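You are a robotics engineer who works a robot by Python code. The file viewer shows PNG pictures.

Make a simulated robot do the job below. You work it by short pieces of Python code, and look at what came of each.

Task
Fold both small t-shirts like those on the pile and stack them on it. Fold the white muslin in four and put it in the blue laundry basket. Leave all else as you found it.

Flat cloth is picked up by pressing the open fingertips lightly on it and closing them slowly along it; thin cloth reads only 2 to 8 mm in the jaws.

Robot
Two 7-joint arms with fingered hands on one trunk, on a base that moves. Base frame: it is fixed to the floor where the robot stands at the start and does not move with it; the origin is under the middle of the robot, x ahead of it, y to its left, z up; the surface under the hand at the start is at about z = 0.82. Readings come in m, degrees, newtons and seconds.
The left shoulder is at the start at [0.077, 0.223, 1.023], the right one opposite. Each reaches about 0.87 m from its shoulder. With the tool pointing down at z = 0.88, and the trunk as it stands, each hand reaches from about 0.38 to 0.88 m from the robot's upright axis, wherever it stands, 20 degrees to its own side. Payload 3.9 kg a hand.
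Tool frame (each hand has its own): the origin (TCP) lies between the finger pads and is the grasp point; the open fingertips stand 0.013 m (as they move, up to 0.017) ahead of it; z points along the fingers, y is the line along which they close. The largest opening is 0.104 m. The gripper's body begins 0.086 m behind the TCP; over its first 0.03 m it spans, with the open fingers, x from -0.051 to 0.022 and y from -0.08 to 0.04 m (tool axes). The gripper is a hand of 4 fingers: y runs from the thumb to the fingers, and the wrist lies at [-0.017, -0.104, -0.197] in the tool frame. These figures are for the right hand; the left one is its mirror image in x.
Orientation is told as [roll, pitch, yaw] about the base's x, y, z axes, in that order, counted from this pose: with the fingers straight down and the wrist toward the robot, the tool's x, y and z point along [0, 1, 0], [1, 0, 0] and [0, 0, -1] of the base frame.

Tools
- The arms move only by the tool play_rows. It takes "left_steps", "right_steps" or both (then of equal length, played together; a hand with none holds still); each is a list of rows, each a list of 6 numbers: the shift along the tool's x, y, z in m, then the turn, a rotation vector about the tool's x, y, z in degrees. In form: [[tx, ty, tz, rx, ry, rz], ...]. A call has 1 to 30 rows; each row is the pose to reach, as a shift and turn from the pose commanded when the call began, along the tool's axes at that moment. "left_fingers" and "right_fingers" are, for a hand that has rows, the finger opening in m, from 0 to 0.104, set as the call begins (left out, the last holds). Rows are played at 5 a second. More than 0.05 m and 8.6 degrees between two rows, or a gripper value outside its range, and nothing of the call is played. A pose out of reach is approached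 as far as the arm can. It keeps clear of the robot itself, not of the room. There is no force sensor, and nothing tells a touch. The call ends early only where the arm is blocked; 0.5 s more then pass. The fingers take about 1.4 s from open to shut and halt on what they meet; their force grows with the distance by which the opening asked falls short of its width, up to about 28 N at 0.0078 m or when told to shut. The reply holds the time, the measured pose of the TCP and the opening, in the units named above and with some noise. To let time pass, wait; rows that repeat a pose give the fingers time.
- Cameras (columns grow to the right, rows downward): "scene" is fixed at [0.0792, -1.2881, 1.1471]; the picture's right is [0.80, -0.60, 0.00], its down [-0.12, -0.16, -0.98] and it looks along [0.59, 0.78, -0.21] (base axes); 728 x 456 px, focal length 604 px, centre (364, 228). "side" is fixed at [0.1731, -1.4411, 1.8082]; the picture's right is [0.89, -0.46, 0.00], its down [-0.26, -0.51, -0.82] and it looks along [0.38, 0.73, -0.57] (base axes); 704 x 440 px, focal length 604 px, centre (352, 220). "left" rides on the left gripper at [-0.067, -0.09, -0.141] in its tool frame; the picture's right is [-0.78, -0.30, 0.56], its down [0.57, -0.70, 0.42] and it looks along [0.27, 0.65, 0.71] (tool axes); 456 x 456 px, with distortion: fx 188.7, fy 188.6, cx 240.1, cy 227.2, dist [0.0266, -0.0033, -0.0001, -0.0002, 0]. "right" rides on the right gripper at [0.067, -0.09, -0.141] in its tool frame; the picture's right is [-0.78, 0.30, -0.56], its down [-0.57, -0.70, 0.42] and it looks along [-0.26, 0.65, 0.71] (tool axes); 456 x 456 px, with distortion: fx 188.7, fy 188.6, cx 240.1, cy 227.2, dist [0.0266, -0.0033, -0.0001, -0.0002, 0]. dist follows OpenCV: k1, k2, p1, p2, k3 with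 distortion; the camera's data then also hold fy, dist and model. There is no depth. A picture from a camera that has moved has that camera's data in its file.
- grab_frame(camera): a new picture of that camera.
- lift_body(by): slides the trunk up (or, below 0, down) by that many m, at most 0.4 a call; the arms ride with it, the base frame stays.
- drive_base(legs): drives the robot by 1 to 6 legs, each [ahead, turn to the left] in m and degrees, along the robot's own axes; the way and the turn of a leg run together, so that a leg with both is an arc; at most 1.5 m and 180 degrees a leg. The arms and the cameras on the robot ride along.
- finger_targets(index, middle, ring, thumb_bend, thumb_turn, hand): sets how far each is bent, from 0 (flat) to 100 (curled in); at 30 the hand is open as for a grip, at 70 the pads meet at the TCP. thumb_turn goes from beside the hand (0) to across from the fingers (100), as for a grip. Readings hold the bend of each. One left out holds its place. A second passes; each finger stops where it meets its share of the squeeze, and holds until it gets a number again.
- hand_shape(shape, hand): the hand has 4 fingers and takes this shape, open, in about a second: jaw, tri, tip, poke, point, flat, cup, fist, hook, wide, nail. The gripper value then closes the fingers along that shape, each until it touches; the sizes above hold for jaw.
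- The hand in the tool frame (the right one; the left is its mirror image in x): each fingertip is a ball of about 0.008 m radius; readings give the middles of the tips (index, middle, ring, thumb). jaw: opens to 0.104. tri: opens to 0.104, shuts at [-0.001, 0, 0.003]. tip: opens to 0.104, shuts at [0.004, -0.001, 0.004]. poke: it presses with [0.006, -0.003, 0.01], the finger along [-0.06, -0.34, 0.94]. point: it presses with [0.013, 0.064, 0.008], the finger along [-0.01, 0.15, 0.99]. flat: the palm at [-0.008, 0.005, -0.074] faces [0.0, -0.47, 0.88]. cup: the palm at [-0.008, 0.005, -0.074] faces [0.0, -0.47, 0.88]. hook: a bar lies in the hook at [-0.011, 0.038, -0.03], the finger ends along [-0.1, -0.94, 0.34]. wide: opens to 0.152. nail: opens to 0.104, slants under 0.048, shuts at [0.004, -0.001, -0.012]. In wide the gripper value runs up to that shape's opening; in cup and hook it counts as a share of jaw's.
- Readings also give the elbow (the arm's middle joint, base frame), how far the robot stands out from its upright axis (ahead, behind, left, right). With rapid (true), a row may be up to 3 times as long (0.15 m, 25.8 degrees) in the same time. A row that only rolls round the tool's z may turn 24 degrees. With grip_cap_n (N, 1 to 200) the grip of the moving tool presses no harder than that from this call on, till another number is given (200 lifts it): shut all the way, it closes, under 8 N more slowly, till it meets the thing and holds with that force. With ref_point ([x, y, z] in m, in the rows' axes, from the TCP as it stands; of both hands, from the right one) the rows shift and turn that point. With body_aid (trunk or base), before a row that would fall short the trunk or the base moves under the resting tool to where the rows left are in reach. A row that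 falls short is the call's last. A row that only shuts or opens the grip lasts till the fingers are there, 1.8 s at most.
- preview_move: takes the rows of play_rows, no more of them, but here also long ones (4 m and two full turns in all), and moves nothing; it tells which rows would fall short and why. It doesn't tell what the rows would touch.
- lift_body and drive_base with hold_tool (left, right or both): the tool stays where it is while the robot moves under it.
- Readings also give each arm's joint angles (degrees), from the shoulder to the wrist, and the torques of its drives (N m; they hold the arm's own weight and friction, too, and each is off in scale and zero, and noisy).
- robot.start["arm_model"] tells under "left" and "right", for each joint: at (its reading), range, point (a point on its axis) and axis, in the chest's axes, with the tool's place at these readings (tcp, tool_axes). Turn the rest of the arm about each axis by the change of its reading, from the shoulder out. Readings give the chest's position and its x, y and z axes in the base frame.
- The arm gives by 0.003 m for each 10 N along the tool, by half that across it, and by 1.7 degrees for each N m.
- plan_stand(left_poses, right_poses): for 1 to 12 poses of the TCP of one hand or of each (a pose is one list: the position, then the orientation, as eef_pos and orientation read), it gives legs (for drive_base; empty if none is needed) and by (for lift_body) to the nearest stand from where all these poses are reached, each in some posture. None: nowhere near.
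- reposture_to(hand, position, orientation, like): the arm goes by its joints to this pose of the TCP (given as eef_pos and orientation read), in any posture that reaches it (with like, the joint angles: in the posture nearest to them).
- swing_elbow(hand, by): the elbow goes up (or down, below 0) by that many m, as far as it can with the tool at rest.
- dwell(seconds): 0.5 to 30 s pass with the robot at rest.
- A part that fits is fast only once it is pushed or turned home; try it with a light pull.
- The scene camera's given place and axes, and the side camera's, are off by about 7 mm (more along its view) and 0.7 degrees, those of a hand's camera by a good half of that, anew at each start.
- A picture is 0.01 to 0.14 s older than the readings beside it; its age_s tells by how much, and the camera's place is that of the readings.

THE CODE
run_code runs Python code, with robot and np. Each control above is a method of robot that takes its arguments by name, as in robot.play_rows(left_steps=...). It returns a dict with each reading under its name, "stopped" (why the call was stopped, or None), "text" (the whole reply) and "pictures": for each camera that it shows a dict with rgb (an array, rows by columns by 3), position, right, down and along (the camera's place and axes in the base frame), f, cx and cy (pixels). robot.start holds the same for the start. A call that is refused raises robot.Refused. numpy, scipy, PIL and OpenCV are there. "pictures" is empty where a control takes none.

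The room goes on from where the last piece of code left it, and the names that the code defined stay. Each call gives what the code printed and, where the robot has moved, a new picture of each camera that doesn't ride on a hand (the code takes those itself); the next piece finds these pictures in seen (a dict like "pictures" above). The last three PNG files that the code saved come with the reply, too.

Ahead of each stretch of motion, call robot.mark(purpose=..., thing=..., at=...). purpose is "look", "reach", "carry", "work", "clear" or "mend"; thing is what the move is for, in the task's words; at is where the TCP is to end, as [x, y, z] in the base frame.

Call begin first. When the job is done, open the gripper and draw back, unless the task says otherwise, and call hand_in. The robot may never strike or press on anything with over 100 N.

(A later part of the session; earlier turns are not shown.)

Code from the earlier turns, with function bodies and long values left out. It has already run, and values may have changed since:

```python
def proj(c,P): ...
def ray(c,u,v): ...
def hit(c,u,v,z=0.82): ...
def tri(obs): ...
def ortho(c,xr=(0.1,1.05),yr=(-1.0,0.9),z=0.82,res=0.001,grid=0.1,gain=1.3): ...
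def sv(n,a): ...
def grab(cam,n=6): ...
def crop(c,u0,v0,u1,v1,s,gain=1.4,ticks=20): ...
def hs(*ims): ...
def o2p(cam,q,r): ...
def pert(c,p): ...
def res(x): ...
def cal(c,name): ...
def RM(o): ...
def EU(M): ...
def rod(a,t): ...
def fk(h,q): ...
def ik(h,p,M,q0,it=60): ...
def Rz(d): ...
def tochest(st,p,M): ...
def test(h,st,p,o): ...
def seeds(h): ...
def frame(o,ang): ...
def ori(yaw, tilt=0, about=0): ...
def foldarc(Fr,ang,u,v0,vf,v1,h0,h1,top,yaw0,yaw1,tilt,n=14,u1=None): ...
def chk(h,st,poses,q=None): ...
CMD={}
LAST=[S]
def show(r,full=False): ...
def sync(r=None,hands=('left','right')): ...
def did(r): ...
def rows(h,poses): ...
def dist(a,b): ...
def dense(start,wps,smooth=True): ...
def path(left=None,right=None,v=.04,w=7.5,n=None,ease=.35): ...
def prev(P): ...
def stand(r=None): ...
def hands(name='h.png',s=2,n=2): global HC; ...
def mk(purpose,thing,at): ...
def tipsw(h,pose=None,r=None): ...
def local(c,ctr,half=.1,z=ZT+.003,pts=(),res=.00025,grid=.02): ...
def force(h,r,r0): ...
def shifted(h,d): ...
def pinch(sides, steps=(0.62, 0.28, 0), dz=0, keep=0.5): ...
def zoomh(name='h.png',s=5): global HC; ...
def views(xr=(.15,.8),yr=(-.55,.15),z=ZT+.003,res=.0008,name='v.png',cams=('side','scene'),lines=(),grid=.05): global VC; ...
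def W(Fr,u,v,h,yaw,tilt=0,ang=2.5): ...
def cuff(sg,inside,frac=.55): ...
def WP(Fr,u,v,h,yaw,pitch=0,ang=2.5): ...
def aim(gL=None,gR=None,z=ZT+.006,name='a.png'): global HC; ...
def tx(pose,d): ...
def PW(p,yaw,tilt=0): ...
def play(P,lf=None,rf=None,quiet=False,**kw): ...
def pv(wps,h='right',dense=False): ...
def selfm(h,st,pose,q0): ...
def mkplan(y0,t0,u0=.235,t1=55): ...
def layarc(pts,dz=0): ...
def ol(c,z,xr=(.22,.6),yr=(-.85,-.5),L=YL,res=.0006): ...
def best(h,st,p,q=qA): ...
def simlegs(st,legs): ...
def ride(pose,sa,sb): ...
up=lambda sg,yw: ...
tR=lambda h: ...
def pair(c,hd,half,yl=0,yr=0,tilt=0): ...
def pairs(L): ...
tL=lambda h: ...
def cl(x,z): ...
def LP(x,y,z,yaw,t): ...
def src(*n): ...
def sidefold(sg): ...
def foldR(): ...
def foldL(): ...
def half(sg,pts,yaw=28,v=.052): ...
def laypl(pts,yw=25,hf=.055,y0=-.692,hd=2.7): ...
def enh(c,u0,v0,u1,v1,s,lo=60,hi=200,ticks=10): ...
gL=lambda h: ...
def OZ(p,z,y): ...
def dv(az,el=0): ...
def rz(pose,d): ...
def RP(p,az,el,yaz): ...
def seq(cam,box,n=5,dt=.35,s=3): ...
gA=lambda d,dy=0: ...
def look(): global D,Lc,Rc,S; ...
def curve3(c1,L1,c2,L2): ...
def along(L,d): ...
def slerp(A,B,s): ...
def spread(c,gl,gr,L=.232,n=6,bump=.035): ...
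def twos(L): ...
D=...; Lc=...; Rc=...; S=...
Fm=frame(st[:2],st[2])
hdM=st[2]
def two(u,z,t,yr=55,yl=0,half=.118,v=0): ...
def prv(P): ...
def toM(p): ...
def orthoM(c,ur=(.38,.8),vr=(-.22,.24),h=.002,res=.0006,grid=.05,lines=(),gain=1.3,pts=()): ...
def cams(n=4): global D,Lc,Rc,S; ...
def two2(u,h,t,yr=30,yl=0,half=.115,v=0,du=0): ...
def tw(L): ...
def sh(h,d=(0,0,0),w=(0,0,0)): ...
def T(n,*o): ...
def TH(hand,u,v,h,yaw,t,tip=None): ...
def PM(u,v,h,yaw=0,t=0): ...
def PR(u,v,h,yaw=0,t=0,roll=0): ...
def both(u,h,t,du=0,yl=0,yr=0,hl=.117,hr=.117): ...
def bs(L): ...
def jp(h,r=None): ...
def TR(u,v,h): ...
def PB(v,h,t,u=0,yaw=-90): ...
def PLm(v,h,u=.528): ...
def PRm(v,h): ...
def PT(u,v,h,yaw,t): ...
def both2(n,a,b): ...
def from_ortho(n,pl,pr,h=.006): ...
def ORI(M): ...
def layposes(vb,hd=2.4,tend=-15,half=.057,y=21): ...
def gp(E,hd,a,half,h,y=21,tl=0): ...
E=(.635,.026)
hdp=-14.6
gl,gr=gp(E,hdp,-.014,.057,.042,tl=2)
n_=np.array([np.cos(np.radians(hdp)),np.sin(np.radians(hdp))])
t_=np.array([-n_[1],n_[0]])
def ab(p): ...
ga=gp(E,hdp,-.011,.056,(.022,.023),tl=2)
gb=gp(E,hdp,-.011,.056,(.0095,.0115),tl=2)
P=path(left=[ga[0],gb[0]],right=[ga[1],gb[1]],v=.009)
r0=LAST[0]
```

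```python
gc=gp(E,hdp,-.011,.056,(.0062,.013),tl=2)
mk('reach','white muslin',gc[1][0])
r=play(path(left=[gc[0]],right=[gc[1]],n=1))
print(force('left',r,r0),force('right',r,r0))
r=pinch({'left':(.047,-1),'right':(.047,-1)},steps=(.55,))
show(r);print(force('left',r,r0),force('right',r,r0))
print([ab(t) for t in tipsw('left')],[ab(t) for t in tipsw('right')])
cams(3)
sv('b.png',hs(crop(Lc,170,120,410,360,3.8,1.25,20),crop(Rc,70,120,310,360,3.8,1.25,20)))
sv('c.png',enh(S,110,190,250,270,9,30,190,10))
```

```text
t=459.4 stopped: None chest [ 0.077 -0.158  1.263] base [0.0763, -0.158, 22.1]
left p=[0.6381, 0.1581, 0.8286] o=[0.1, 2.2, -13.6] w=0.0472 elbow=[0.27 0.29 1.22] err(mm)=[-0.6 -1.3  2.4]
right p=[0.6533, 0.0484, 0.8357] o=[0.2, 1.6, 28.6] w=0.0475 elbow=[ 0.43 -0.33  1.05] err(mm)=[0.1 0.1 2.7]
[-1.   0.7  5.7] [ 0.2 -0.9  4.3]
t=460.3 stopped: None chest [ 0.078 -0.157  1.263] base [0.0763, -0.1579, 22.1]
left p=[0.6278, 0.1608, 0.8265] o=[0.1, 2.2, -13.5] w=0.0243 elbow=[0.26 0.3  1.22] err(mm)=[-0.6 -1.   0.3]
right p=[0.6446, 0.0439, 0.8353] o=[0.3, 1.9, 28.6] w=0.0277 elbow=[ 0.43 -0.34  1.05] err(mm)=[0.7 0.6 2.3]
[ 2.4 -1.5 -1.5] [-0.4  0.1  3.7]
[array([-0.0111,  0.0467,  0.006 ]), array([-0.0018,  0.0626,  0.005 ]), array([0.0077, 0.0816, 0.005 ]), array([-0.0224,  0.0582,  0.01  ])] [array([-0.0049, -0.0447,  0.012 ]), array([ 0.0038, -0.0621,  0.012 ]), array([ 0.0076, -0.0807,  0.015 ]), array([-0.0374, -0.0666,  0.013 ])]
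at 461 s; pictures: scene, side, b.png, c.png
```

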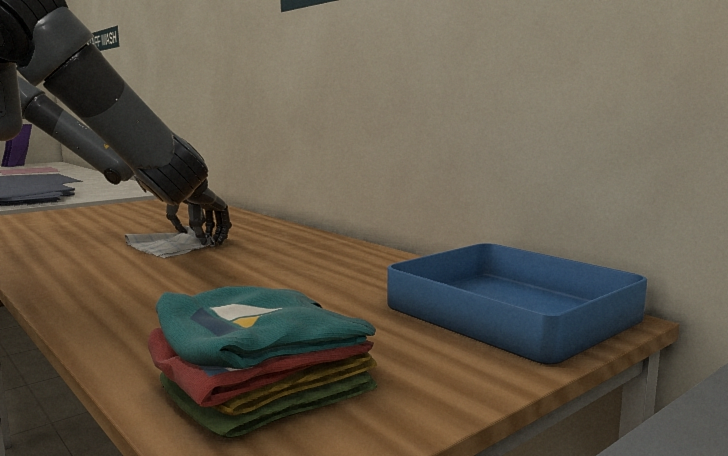

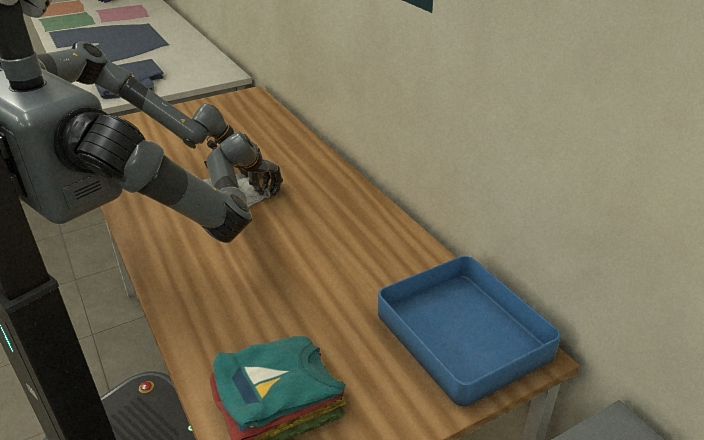

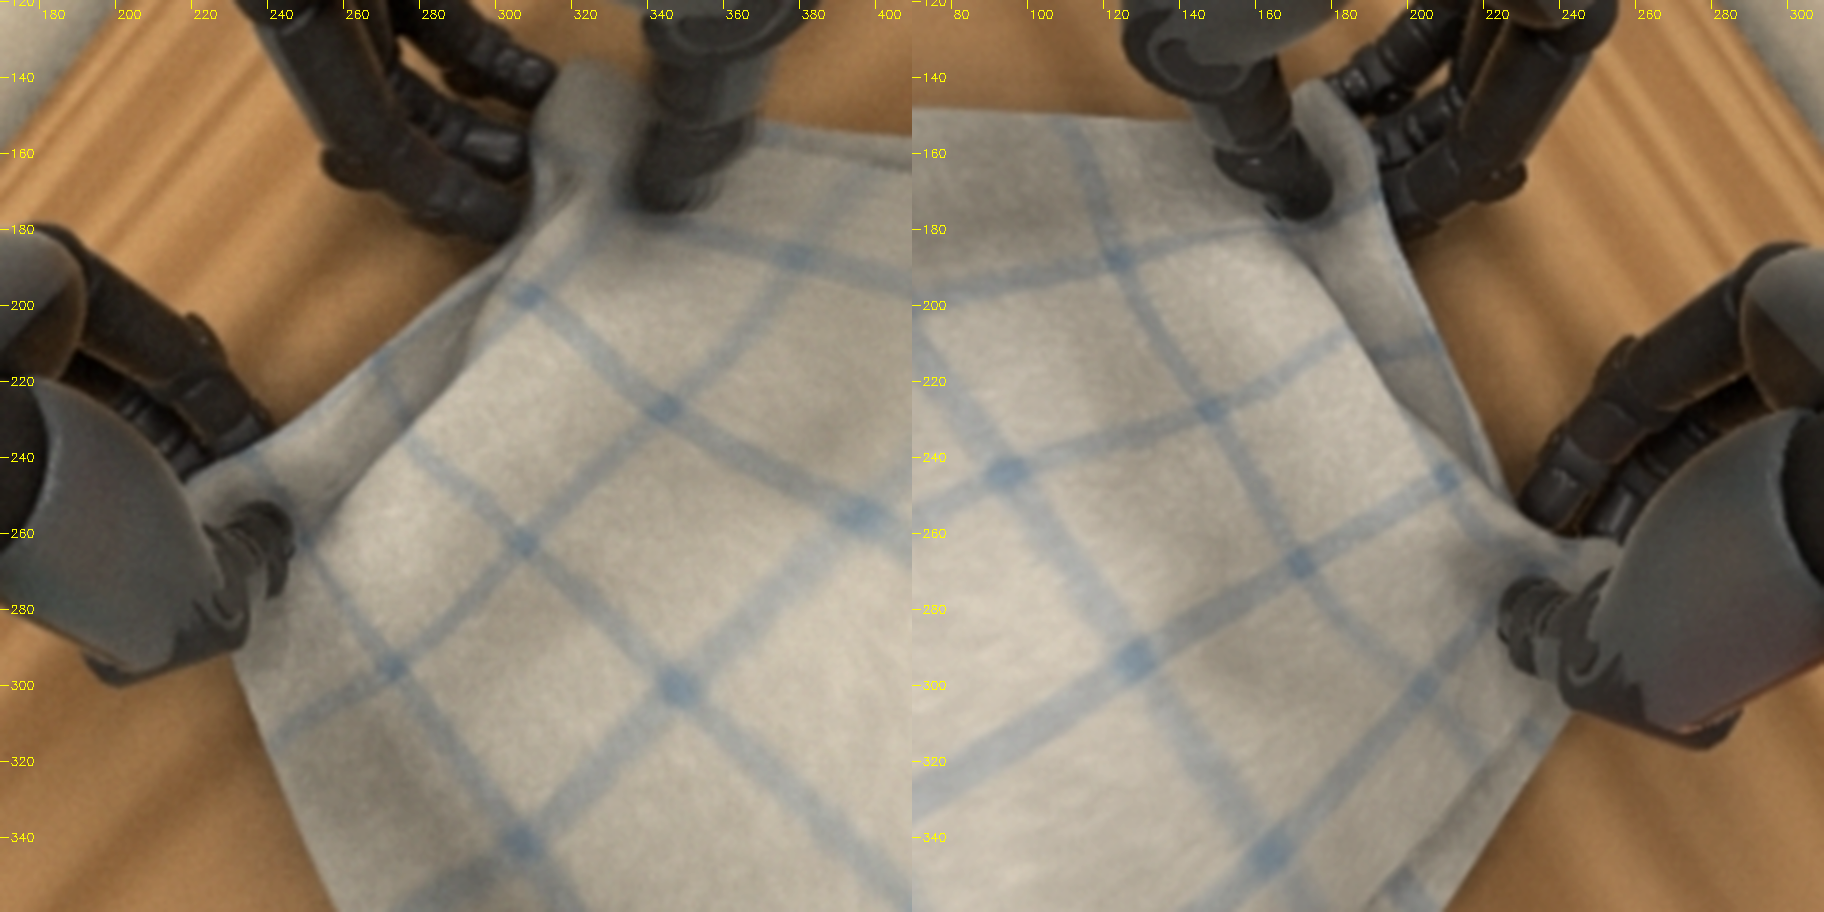

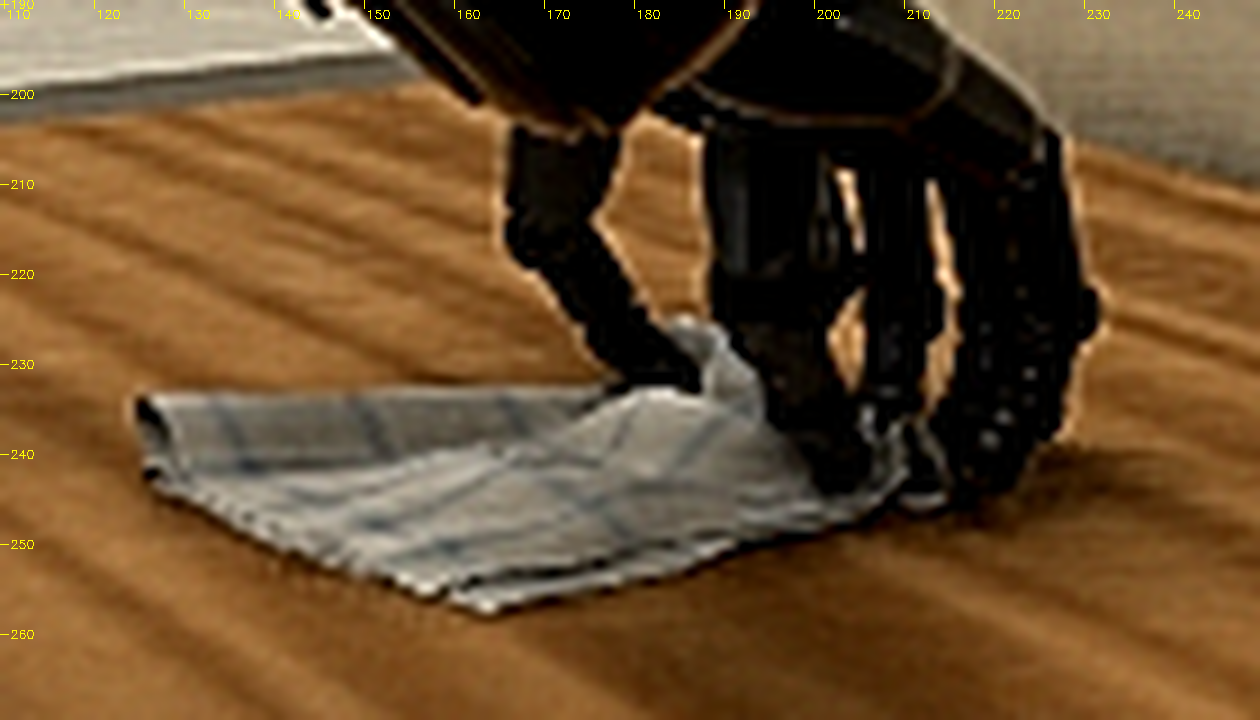

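```python
print(LAST[0]['left_bend'],LAST[0]['left_fingertips'],LAST[0]['right_bend'])
mk('reach','white muslin',CMD['right'][0])
r=play({'left':[CMD['left']],'right':[CMD['right']]},lf=0,rf=0)
print(r['left_bend'],r['right_bend'])
print([ab(t) for t in tipsw('left')],[ab(t) for t in tipsw('right')])
cams(3)
sv('b.png',hs(crop(Lc,170,120,410,360,3.8,1.25,20),crop(Rc,70,120,310,360,3.8,1.25,20)))
sv('c.png',enh(S,110,190,250,270,9,30,190,10))
```

```text
[69.0, 65.0, 61.0, 84.0, 100.0] [[-0.0078, 0.0143, 0.0001], [0.011, 0.0171, 0.0009], [0.0313, 0.0195, 0.0013], [-0.0011, -0.0005, -0.0035]] [62.0, 60.0, 62.0, 60.0, 100.0]
t=461.4 stopped: None chest [ 0.077 -0.158  1.263] base [0.0763, -0.158, 22.1]
left p=[0.6278, 0.1603, 0.8282] o=[0.1, 2.1, -13.6] w=0.0108 elbow=[0.26 0.3  1.22] err(mm)=[-0.6 -1.5  2. ]
right p=[0.6434, 0.0439, 0.8358] o=[0.3, 1.7, 28.6] w=0.0107 elbow=[ 0.43 -0.34  1.05] err(mm)=[-0.5  0.6  2.8]
[67.0, 66.0, 69.0, 69.0, 100.0] [69.0, 67.0, 69.0, 67.0, 100.0]
[array([-0.0121,  0.0465,  0.005 ]), array([-0.0052,  0.0637,  0.005 ]), array([-0.003 ,  0.0829,  0.007 ]), array([-0.0246,  0.0587,  0.009 ])] [array([-0.0136, -0.0469,  0.012 ]), array([-0.0059, -0.0646,  0.013 ]), array([-0.0021, -0.0832,  0.015 ]), array([-0.0271, -0.0587,  0.016 ])]
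at 461 s; pictures: scene, side, b.png, c.png
```

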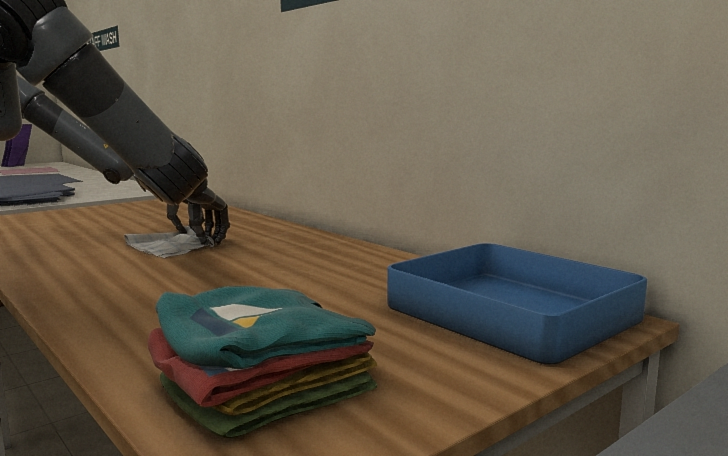

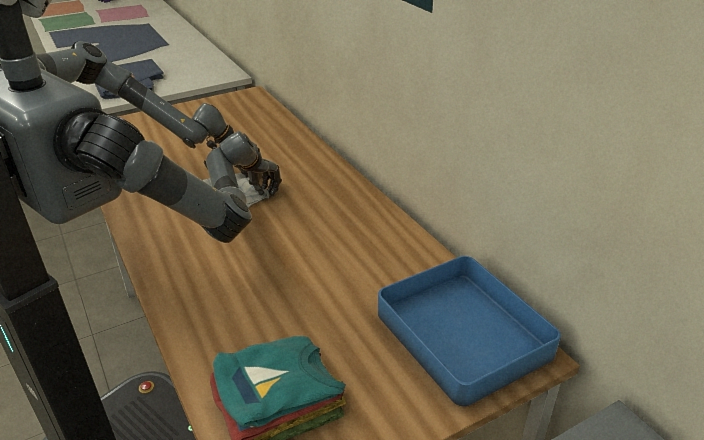

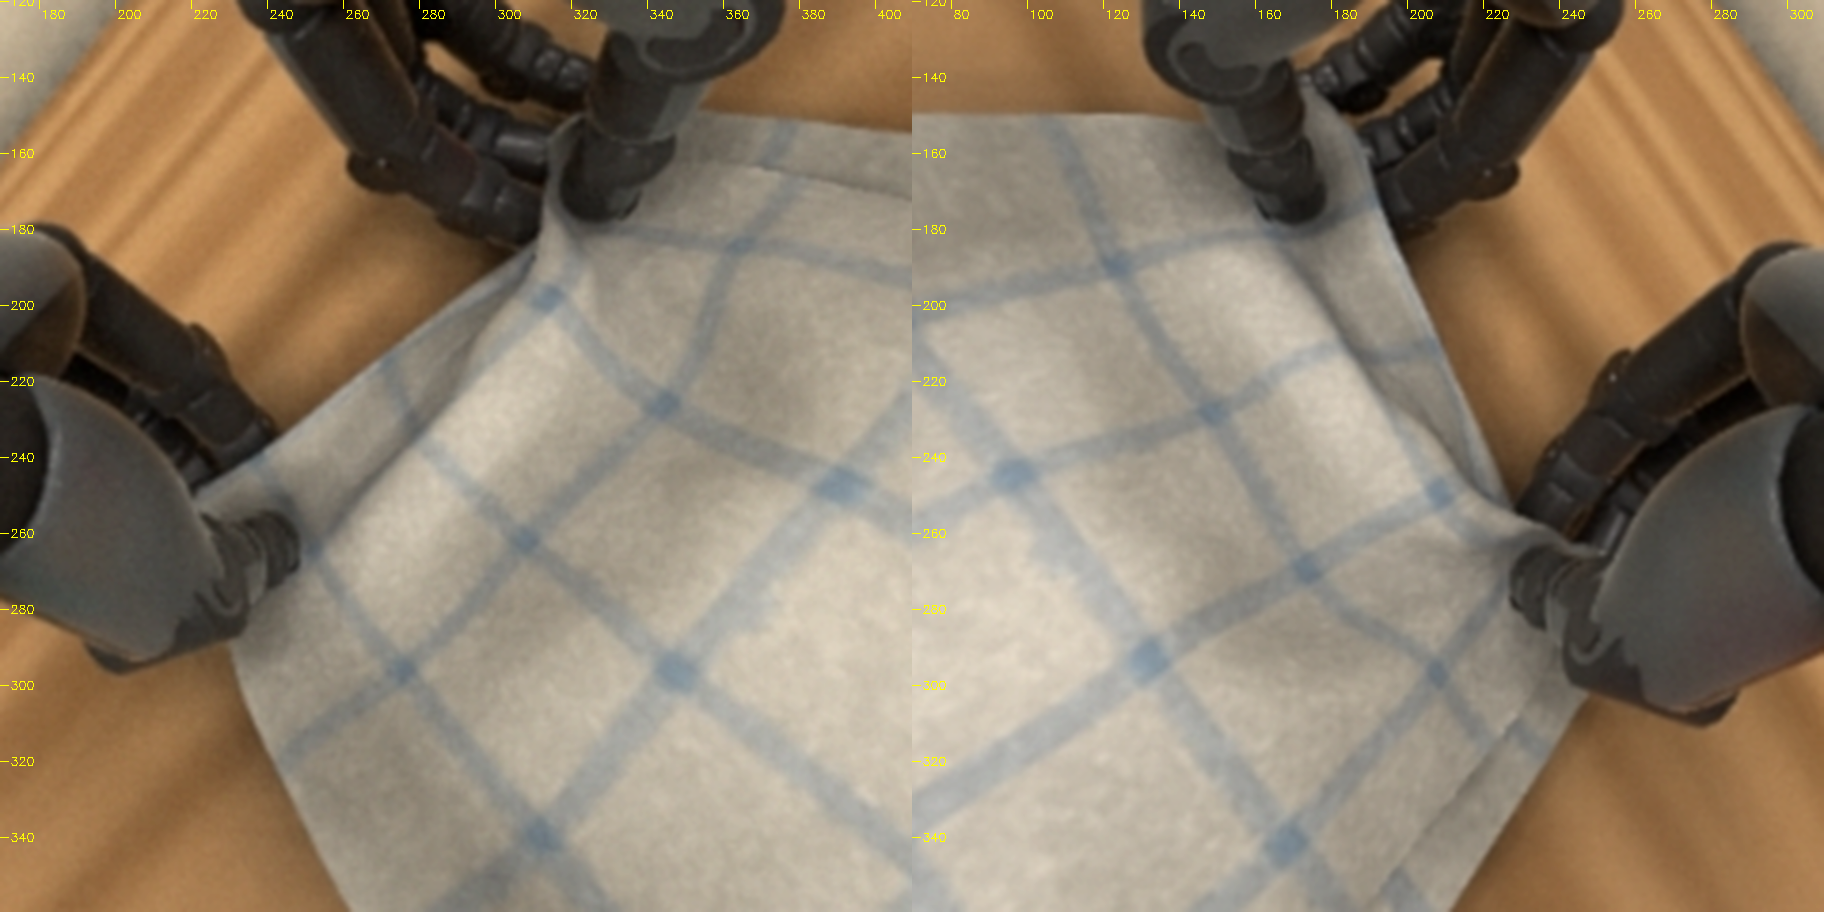

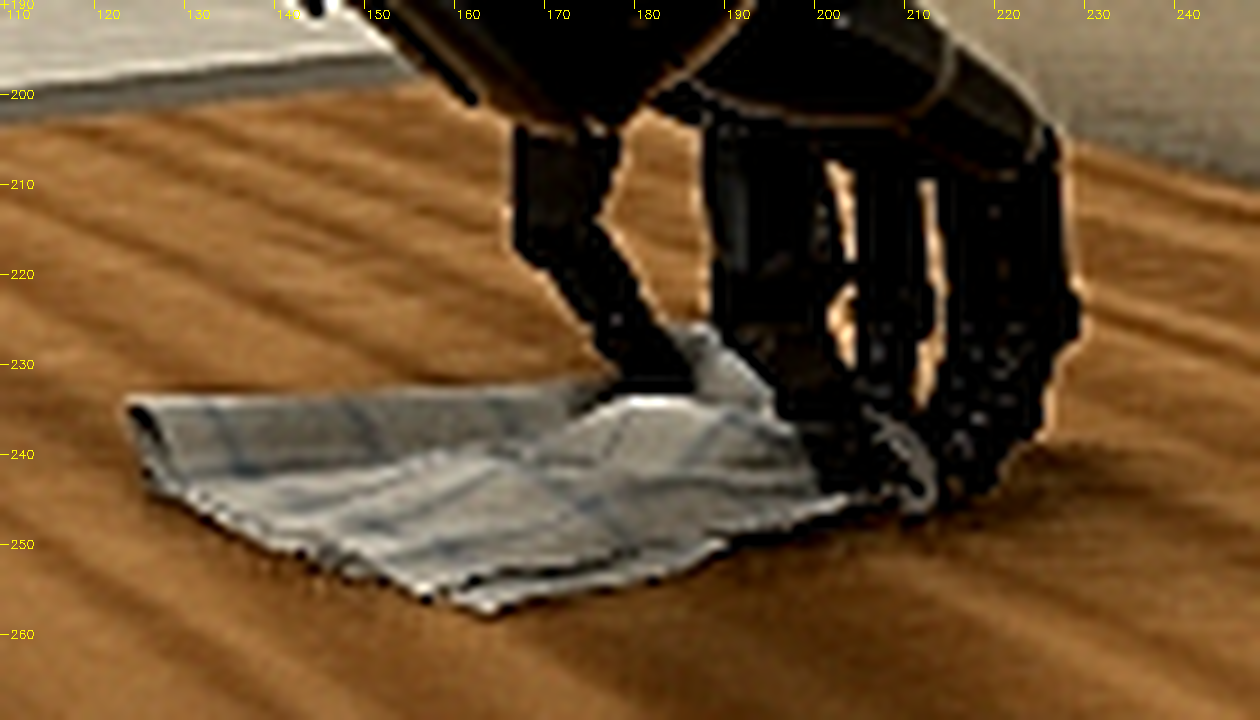

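```python
def hp(c,hd,half,tilt,y=21): return pair(Fm(*c),hdM+hd,half,-y,y,tilt)
print(toM(CMD['left'][0]),toM(CMD['right'][0]),np.linalg.norm(CMD['left'][0]-CMD['right'][0])/2)
c0=(toM(CMD['left'][0])+toM(CMD['right'][0]))/2
W=[hp((c0[0],c0[1],.04),hdp,.063,0),hp((c0[0]-.008,c0[1],.085),hdp+1,.0655,-6)]
P=path(left=[a for a,b in W],right=[b for a,b in W],v=.018)
if prv(P):
    mk('carry','white muslin',W[-1][1][0])
    r=play(P)
    cams(3)
    sv('b.png',hs(crop(Lc,150,120,456,426,3,1.25,50),crop(Rc,0,120,306,426,3,1.25,50)))
    sv('c.png',enh(S,110,160,250,270,8,30,190,10))
```

```text
[0.63  0.089 0.006] [ 0.6   -0.027  0.013] 0.05988403025840173
5 ['every row is in reach']
t=463.0 stopped: None chest [ 0.078 -0.157  1.263] base [0.0763, -0.158, 22.1]
left p=[0.6185, 0.1589, 0.9043] o=[1.9, -5.6, -13.1] w=0.0075 elbow=[0.21 0.33 1.23] err(mm)=[-0.9 -5.3 -0.7]
right p=[0.6372, 0.0373, 0.9063] o=[-1.7, -5.9, 29.8] w=0.0026 elbow=[ 0.43 -0.36  1.06] err(mm)=[-1.4  2.7  1.3]
at 463 s; pictures: scene, side, b.png, c.png
```

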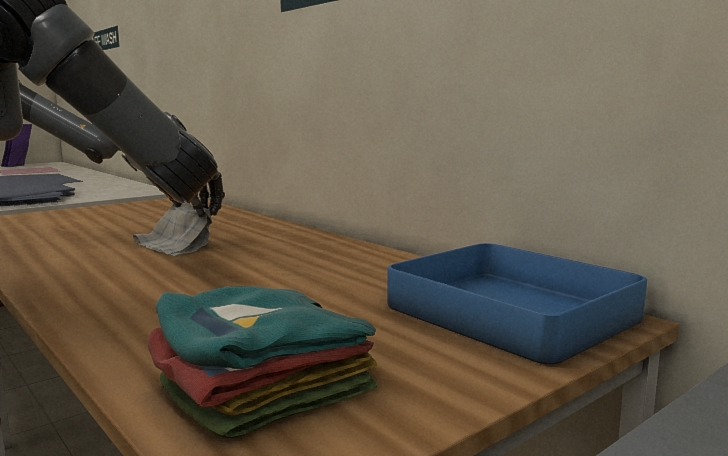

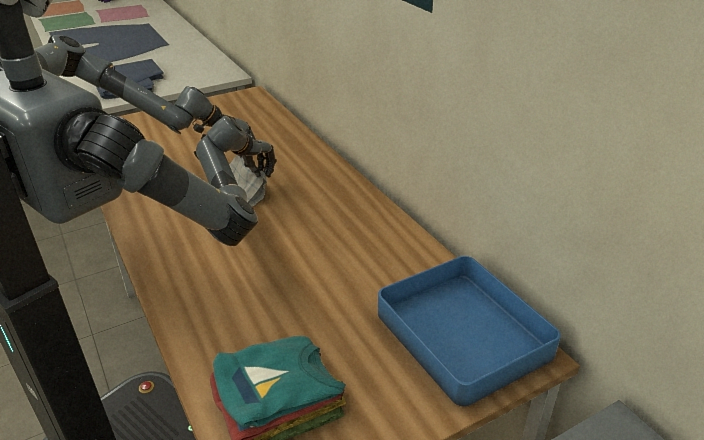

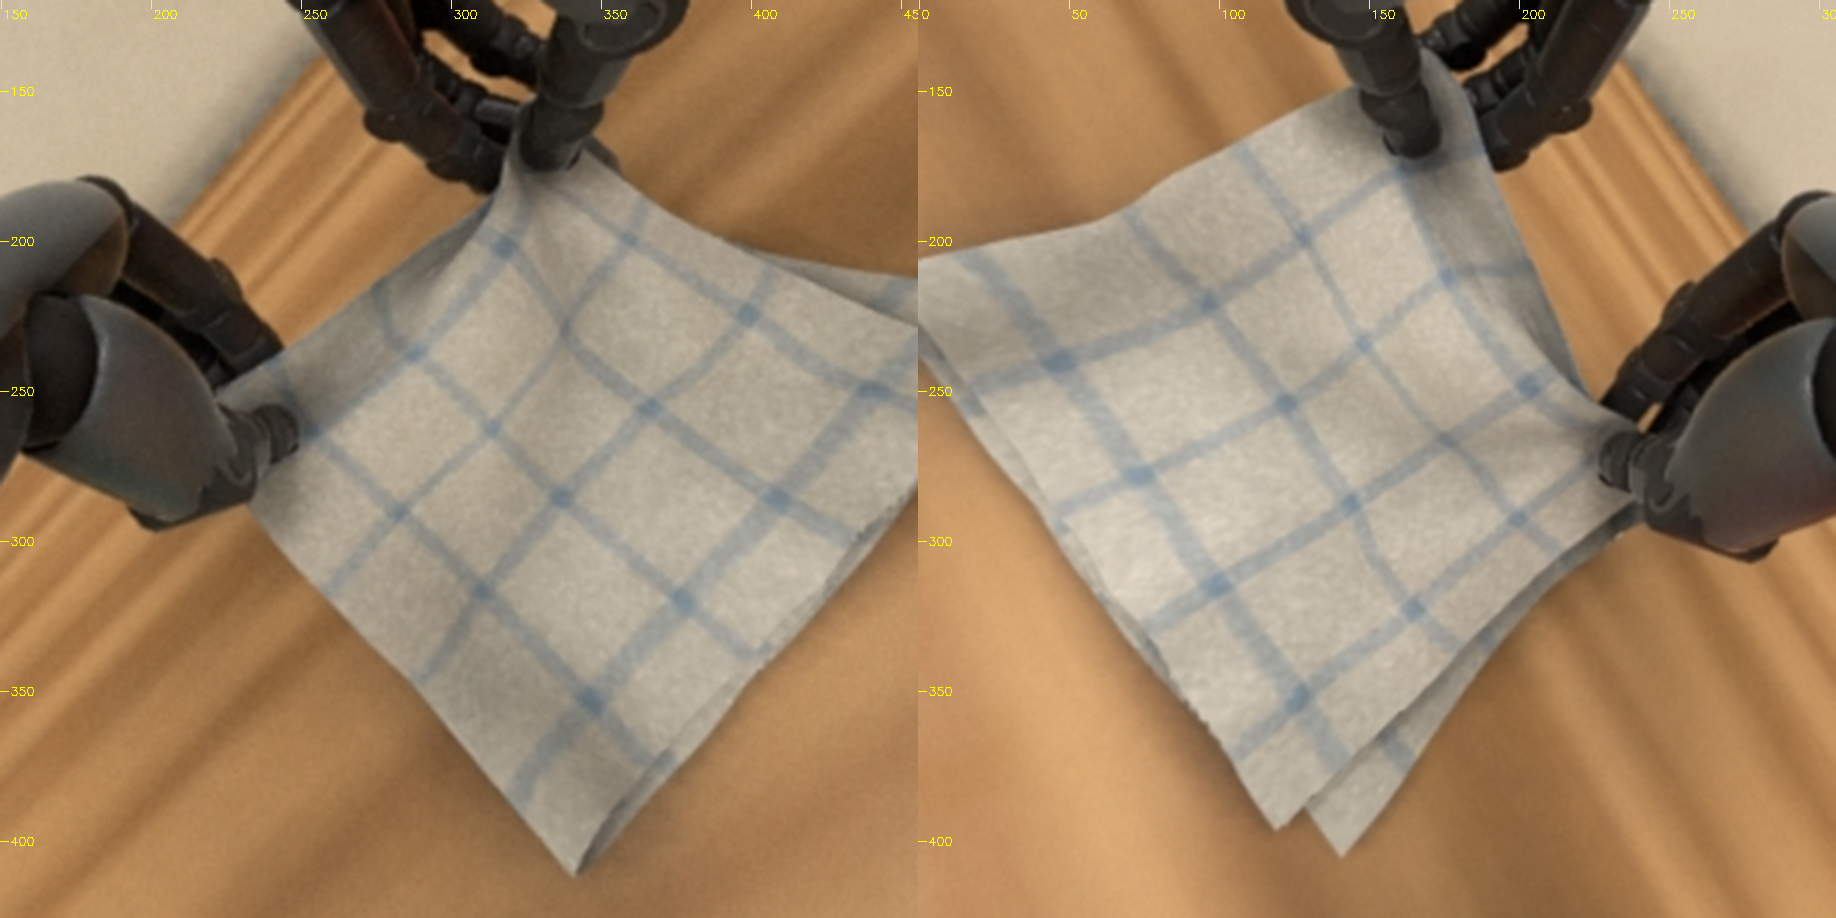

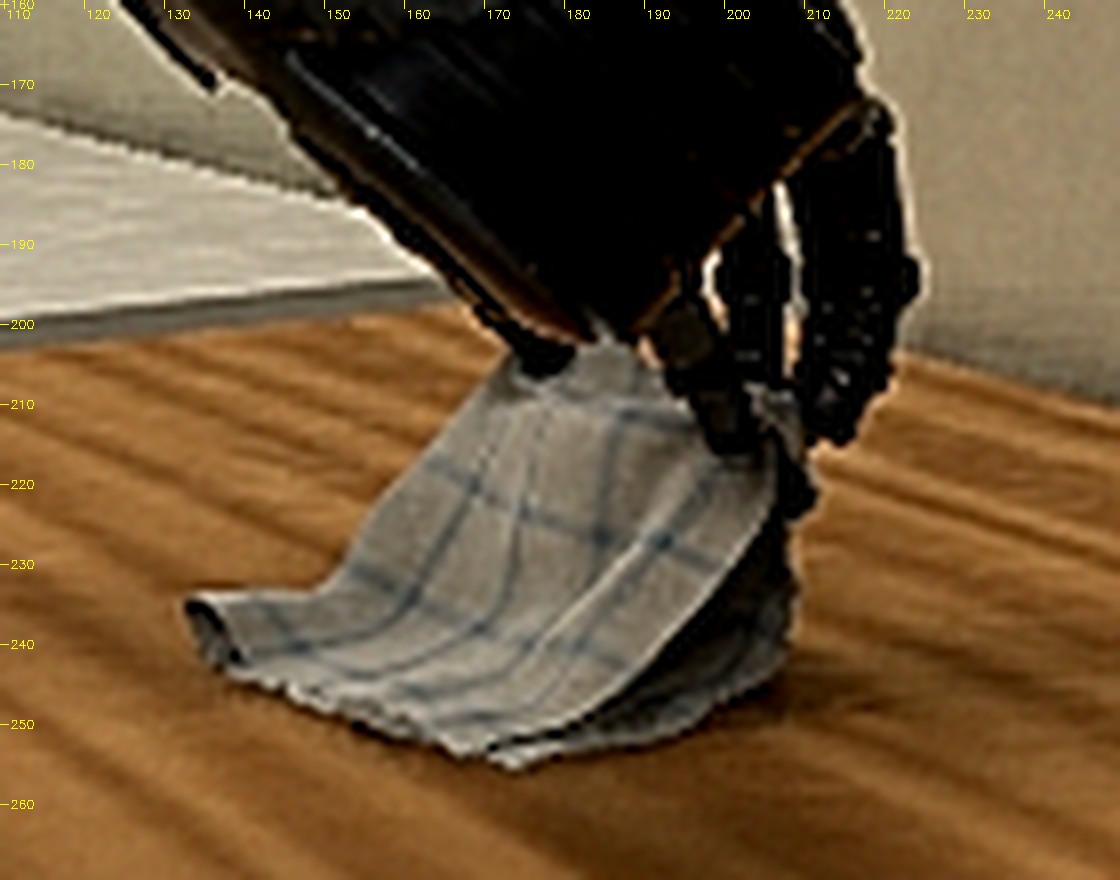

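```python
HALF=.061
W=[hp((c0[0]-.012,c0[1],.105),hdp+2,HALF,-8),hp((c0[0]-.025,c0[1]-.004,.18),hdp+6,HALF,-13),hp((.575,.0,.315),8,HALF,-20)]
P=path(left=[a for a,b in W],right=[b for a,b in W],v=.025)
if prv(P):
    mk('carry','white muslin',W[-1][1][0])
    r=play(P)
    print(r['left_joint angles'],r['right_joint angles'])
    cams(3)
    sv('b.png',hs(crop(Lc,150,120,456,426,3,1.25,50),crop(Rc,0,120,306,426,3,1.25,50)))
    print(proj(S,CMD['right'][0]),proj(D,CMD['right'][0]))
    sv('c.png',hs(enh(S,140,80,270,220,6,30,190,10),enh(D,190,60,320,200,6,30,190,10)))
```

```text
10 ['every row is in reach']
t=465.8 stopped: None chest [ 0.078 -0.158  1.264] base [0.0763, -0.158, 22.1]
left p=[0.5797, 0.1096, 1.1357] o=[7.6, -18.7, 7.7] w=0.0068 elbow=[0.19 0.35 1.31] err(mm)=[-0.8 -1.9  0.7]
right p=[0.6408, 0.0052, 1.1352] o=[-7.2, -18.6, 52.2] w=0.0006 elbow=[ 0.48 -0.42  1.13] err(mm)=[-0.7 -0.6  0.2]
[80.3, 67.6, -81.7, 132.9, 30.3, -70.5, 83.3] [40.3, 47.0, -37.6, 127.1, 29.7, -72.5, 37.6]
[205.72290759 110.58486551] [258.48539277 102.9842573 ]
at 466 s; pictures: scene, side, b.png, c.png
```

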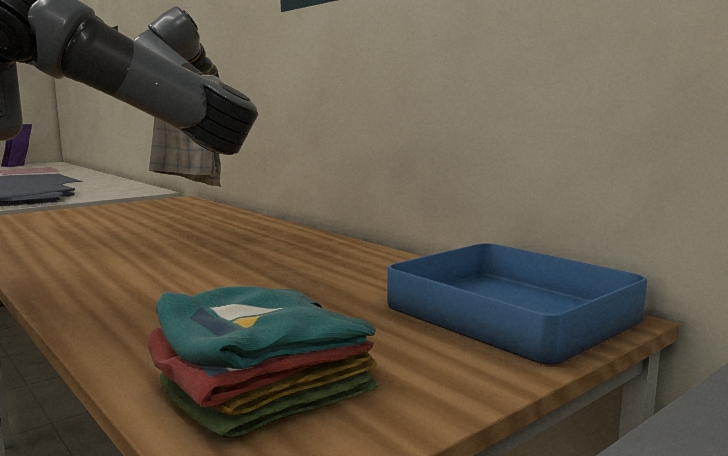

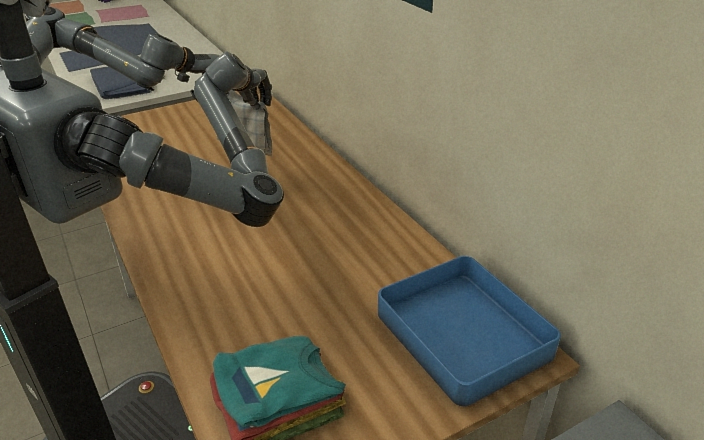

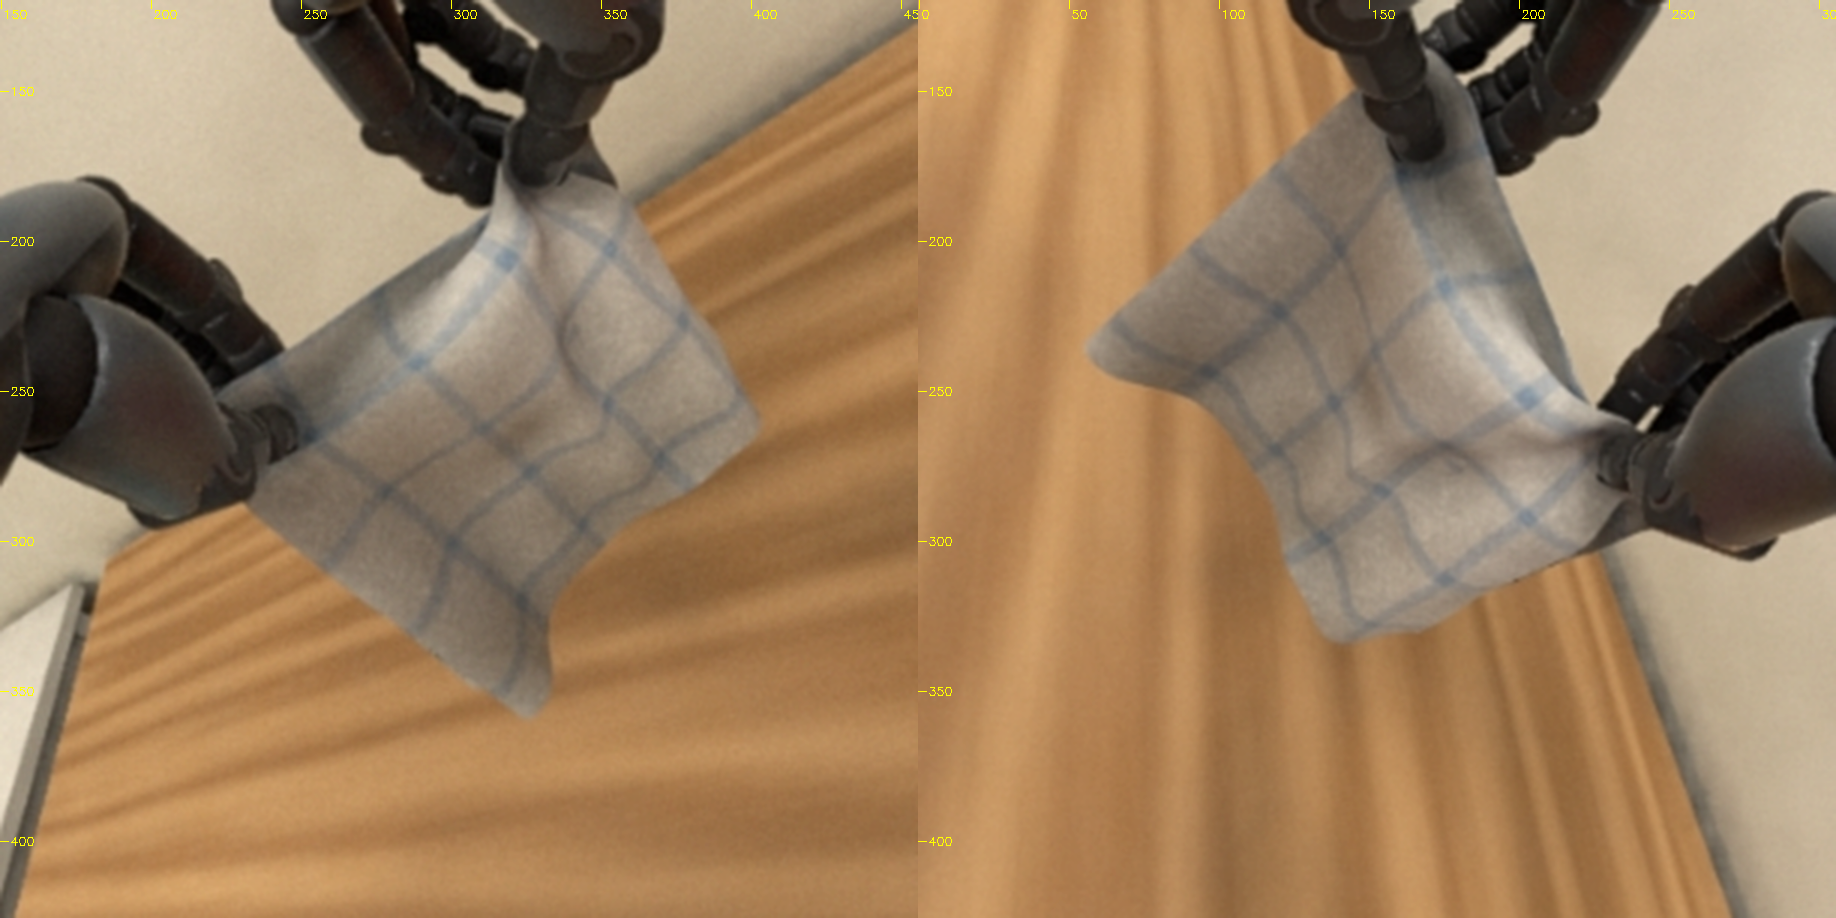

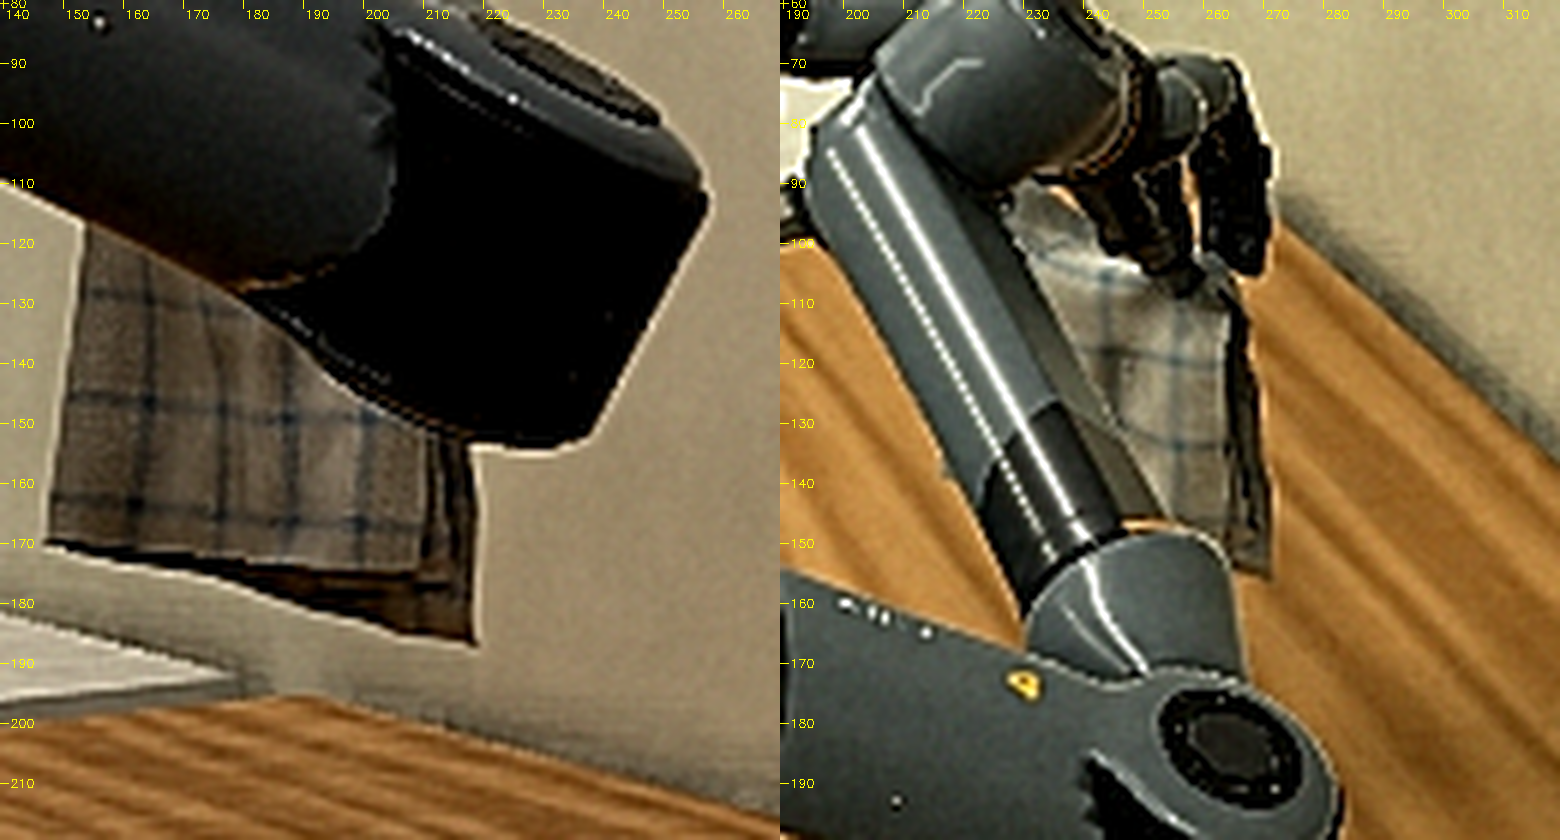

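```python
p,e=tri([(S,218.5,187),(D,271,156)]);print('low corner',p,e)
print('top half corner',tri([(S,209.5,174.5),(Rc,140,334)]),tri([(S,147,170),(Lc,326,359)]))
# pile top
print('pile',tri([(S,252,312),(D,268,364)]))
from scipy.optimize import least_squares
st0=(0.0763,-0.158,22.1,1.264)
def f(x):
    s=simlegs(st0,[(-.06,x[0]),(x[1],0),(.14,x[2])]);return [s[0]-.115,s[1]+.545,(s[2]+6)*.01]
x=least_squares(f,[-110,.3,80]).x;legs=[(-.06,round(x[0],1)),(round(x[1],3),0),(.14,round(x[2],1))];print(legs)
for k in(1,2,3):
    s=simlegs(st0,legs[:k]);print(np.round(s,3),[np.round(ride(CMD[h],st0,s)[0],3) for h in CMD],np.round(ride((np.array(r['left_elbow']),np.eye(3)),st0,s)[0],2),np.round(ride((np.array(r['right_elbow']),np.eye(3)),st0,s)[0],2))
print('gray top corner',tri([(S,728,322),(D,618,400)]))
```

```text
low corner [0.667678   0.01747711 0.96091373] [np.float64(0.0004721474741838568), np.float64(0.0004721474741840171)]
top half corner (array([ 0.62686792, -0.00666038,  0.99078572]), [np.float64(0.010176505297897185), np.float64(0.010176505297897235)]) (array([0.53818776, 0.11566913, 1.00036736]), [np.float64(0.0009380898211148559), np.float64(0.0009380898211146462)])
pile (array([ 0.39488161, -0.65966954,  0.905767  ]), [np.float64(0.0009754274857797517), np.float64(0.0009754274857798296)])
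[(-0.06, np.float64(-112.8)), (np.float64(0.32), 0), (0.14, np.float64(84.7))]
[ 3.400e-02 -1.290e-01 -9.070e+01  1.264e+00] [array([ 0.087, -0.699,  1.135]), array([-0.034, -0.714,  1.135])] [ 0.45 -0.43  1.31] [-0.37 -0.4   1.13]
[ 3.000e-02 -4.490e-01 -9.070e+01  1.264e+00] [array([ 0.083, -1.019,  1.135]), array([-0.038, -1.034,  1.135])] [ 0.45 -0.75  1.31] [-0.37 -0.72  1.13]
[ 0.115 -0.545 -6.     1.264] [array([ 0.687, -0.544,  1.135]), array([ 0.691, -0.666,  1.135])] [ 0.46 -0.16  1.31] [ 0.34 -0.97  1.13]
gray top corner (array([ 0.97746674, -0.98680122,  0.84666441]), [np.float64(0.01969385790022291), np.float64(0.019693857900223013)])
at 466 s; pictures: none, as the robot has not moved
```

```python
s=simlegs(st0,legs)
mk('carry','white muslin',ride(CMD['right'],st0,s)[0])
r=robot.drive_base(legs=[[float(a),float(b)] for a,b in legs]);did(r);show(r,True) if r['stopped'] else show(r)
print(stand(),np.linalg.norm(CMD['left'][0]-CMD['right'][0])/2)
cams(3)
sv('b.png',hs(crop(Lc,0,0,456,456,2,1.25,50),crop(Rc,0,0,456,456,2,1.25,50)))
```

```text
t=476.7 stopped: None chest [ 0.124 -0.547  1.264] base [0.1241, -0.5468, -5.3]
left p=[0.6935, -0.5399, 1.1361] o=[7.6, -18.7, -19.3] w=0.0065 elbow=[ 0.46 -0.15  1.31] err(mm)=[0. 0. 0.]
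right p=[0.6994, -0.6604, 1.1353] o=[-7.2, -18.9, 24.8] w=0.0000 elbow=[ 0.36 -0.97  1.13] err(mm)=[0. 0. 0.]
(0.1242, -0.5469, np.float64(-5.313218933435903), 1.2639) 0.06032350288237576
at 477 s; pictures: scene, side, b.png
```

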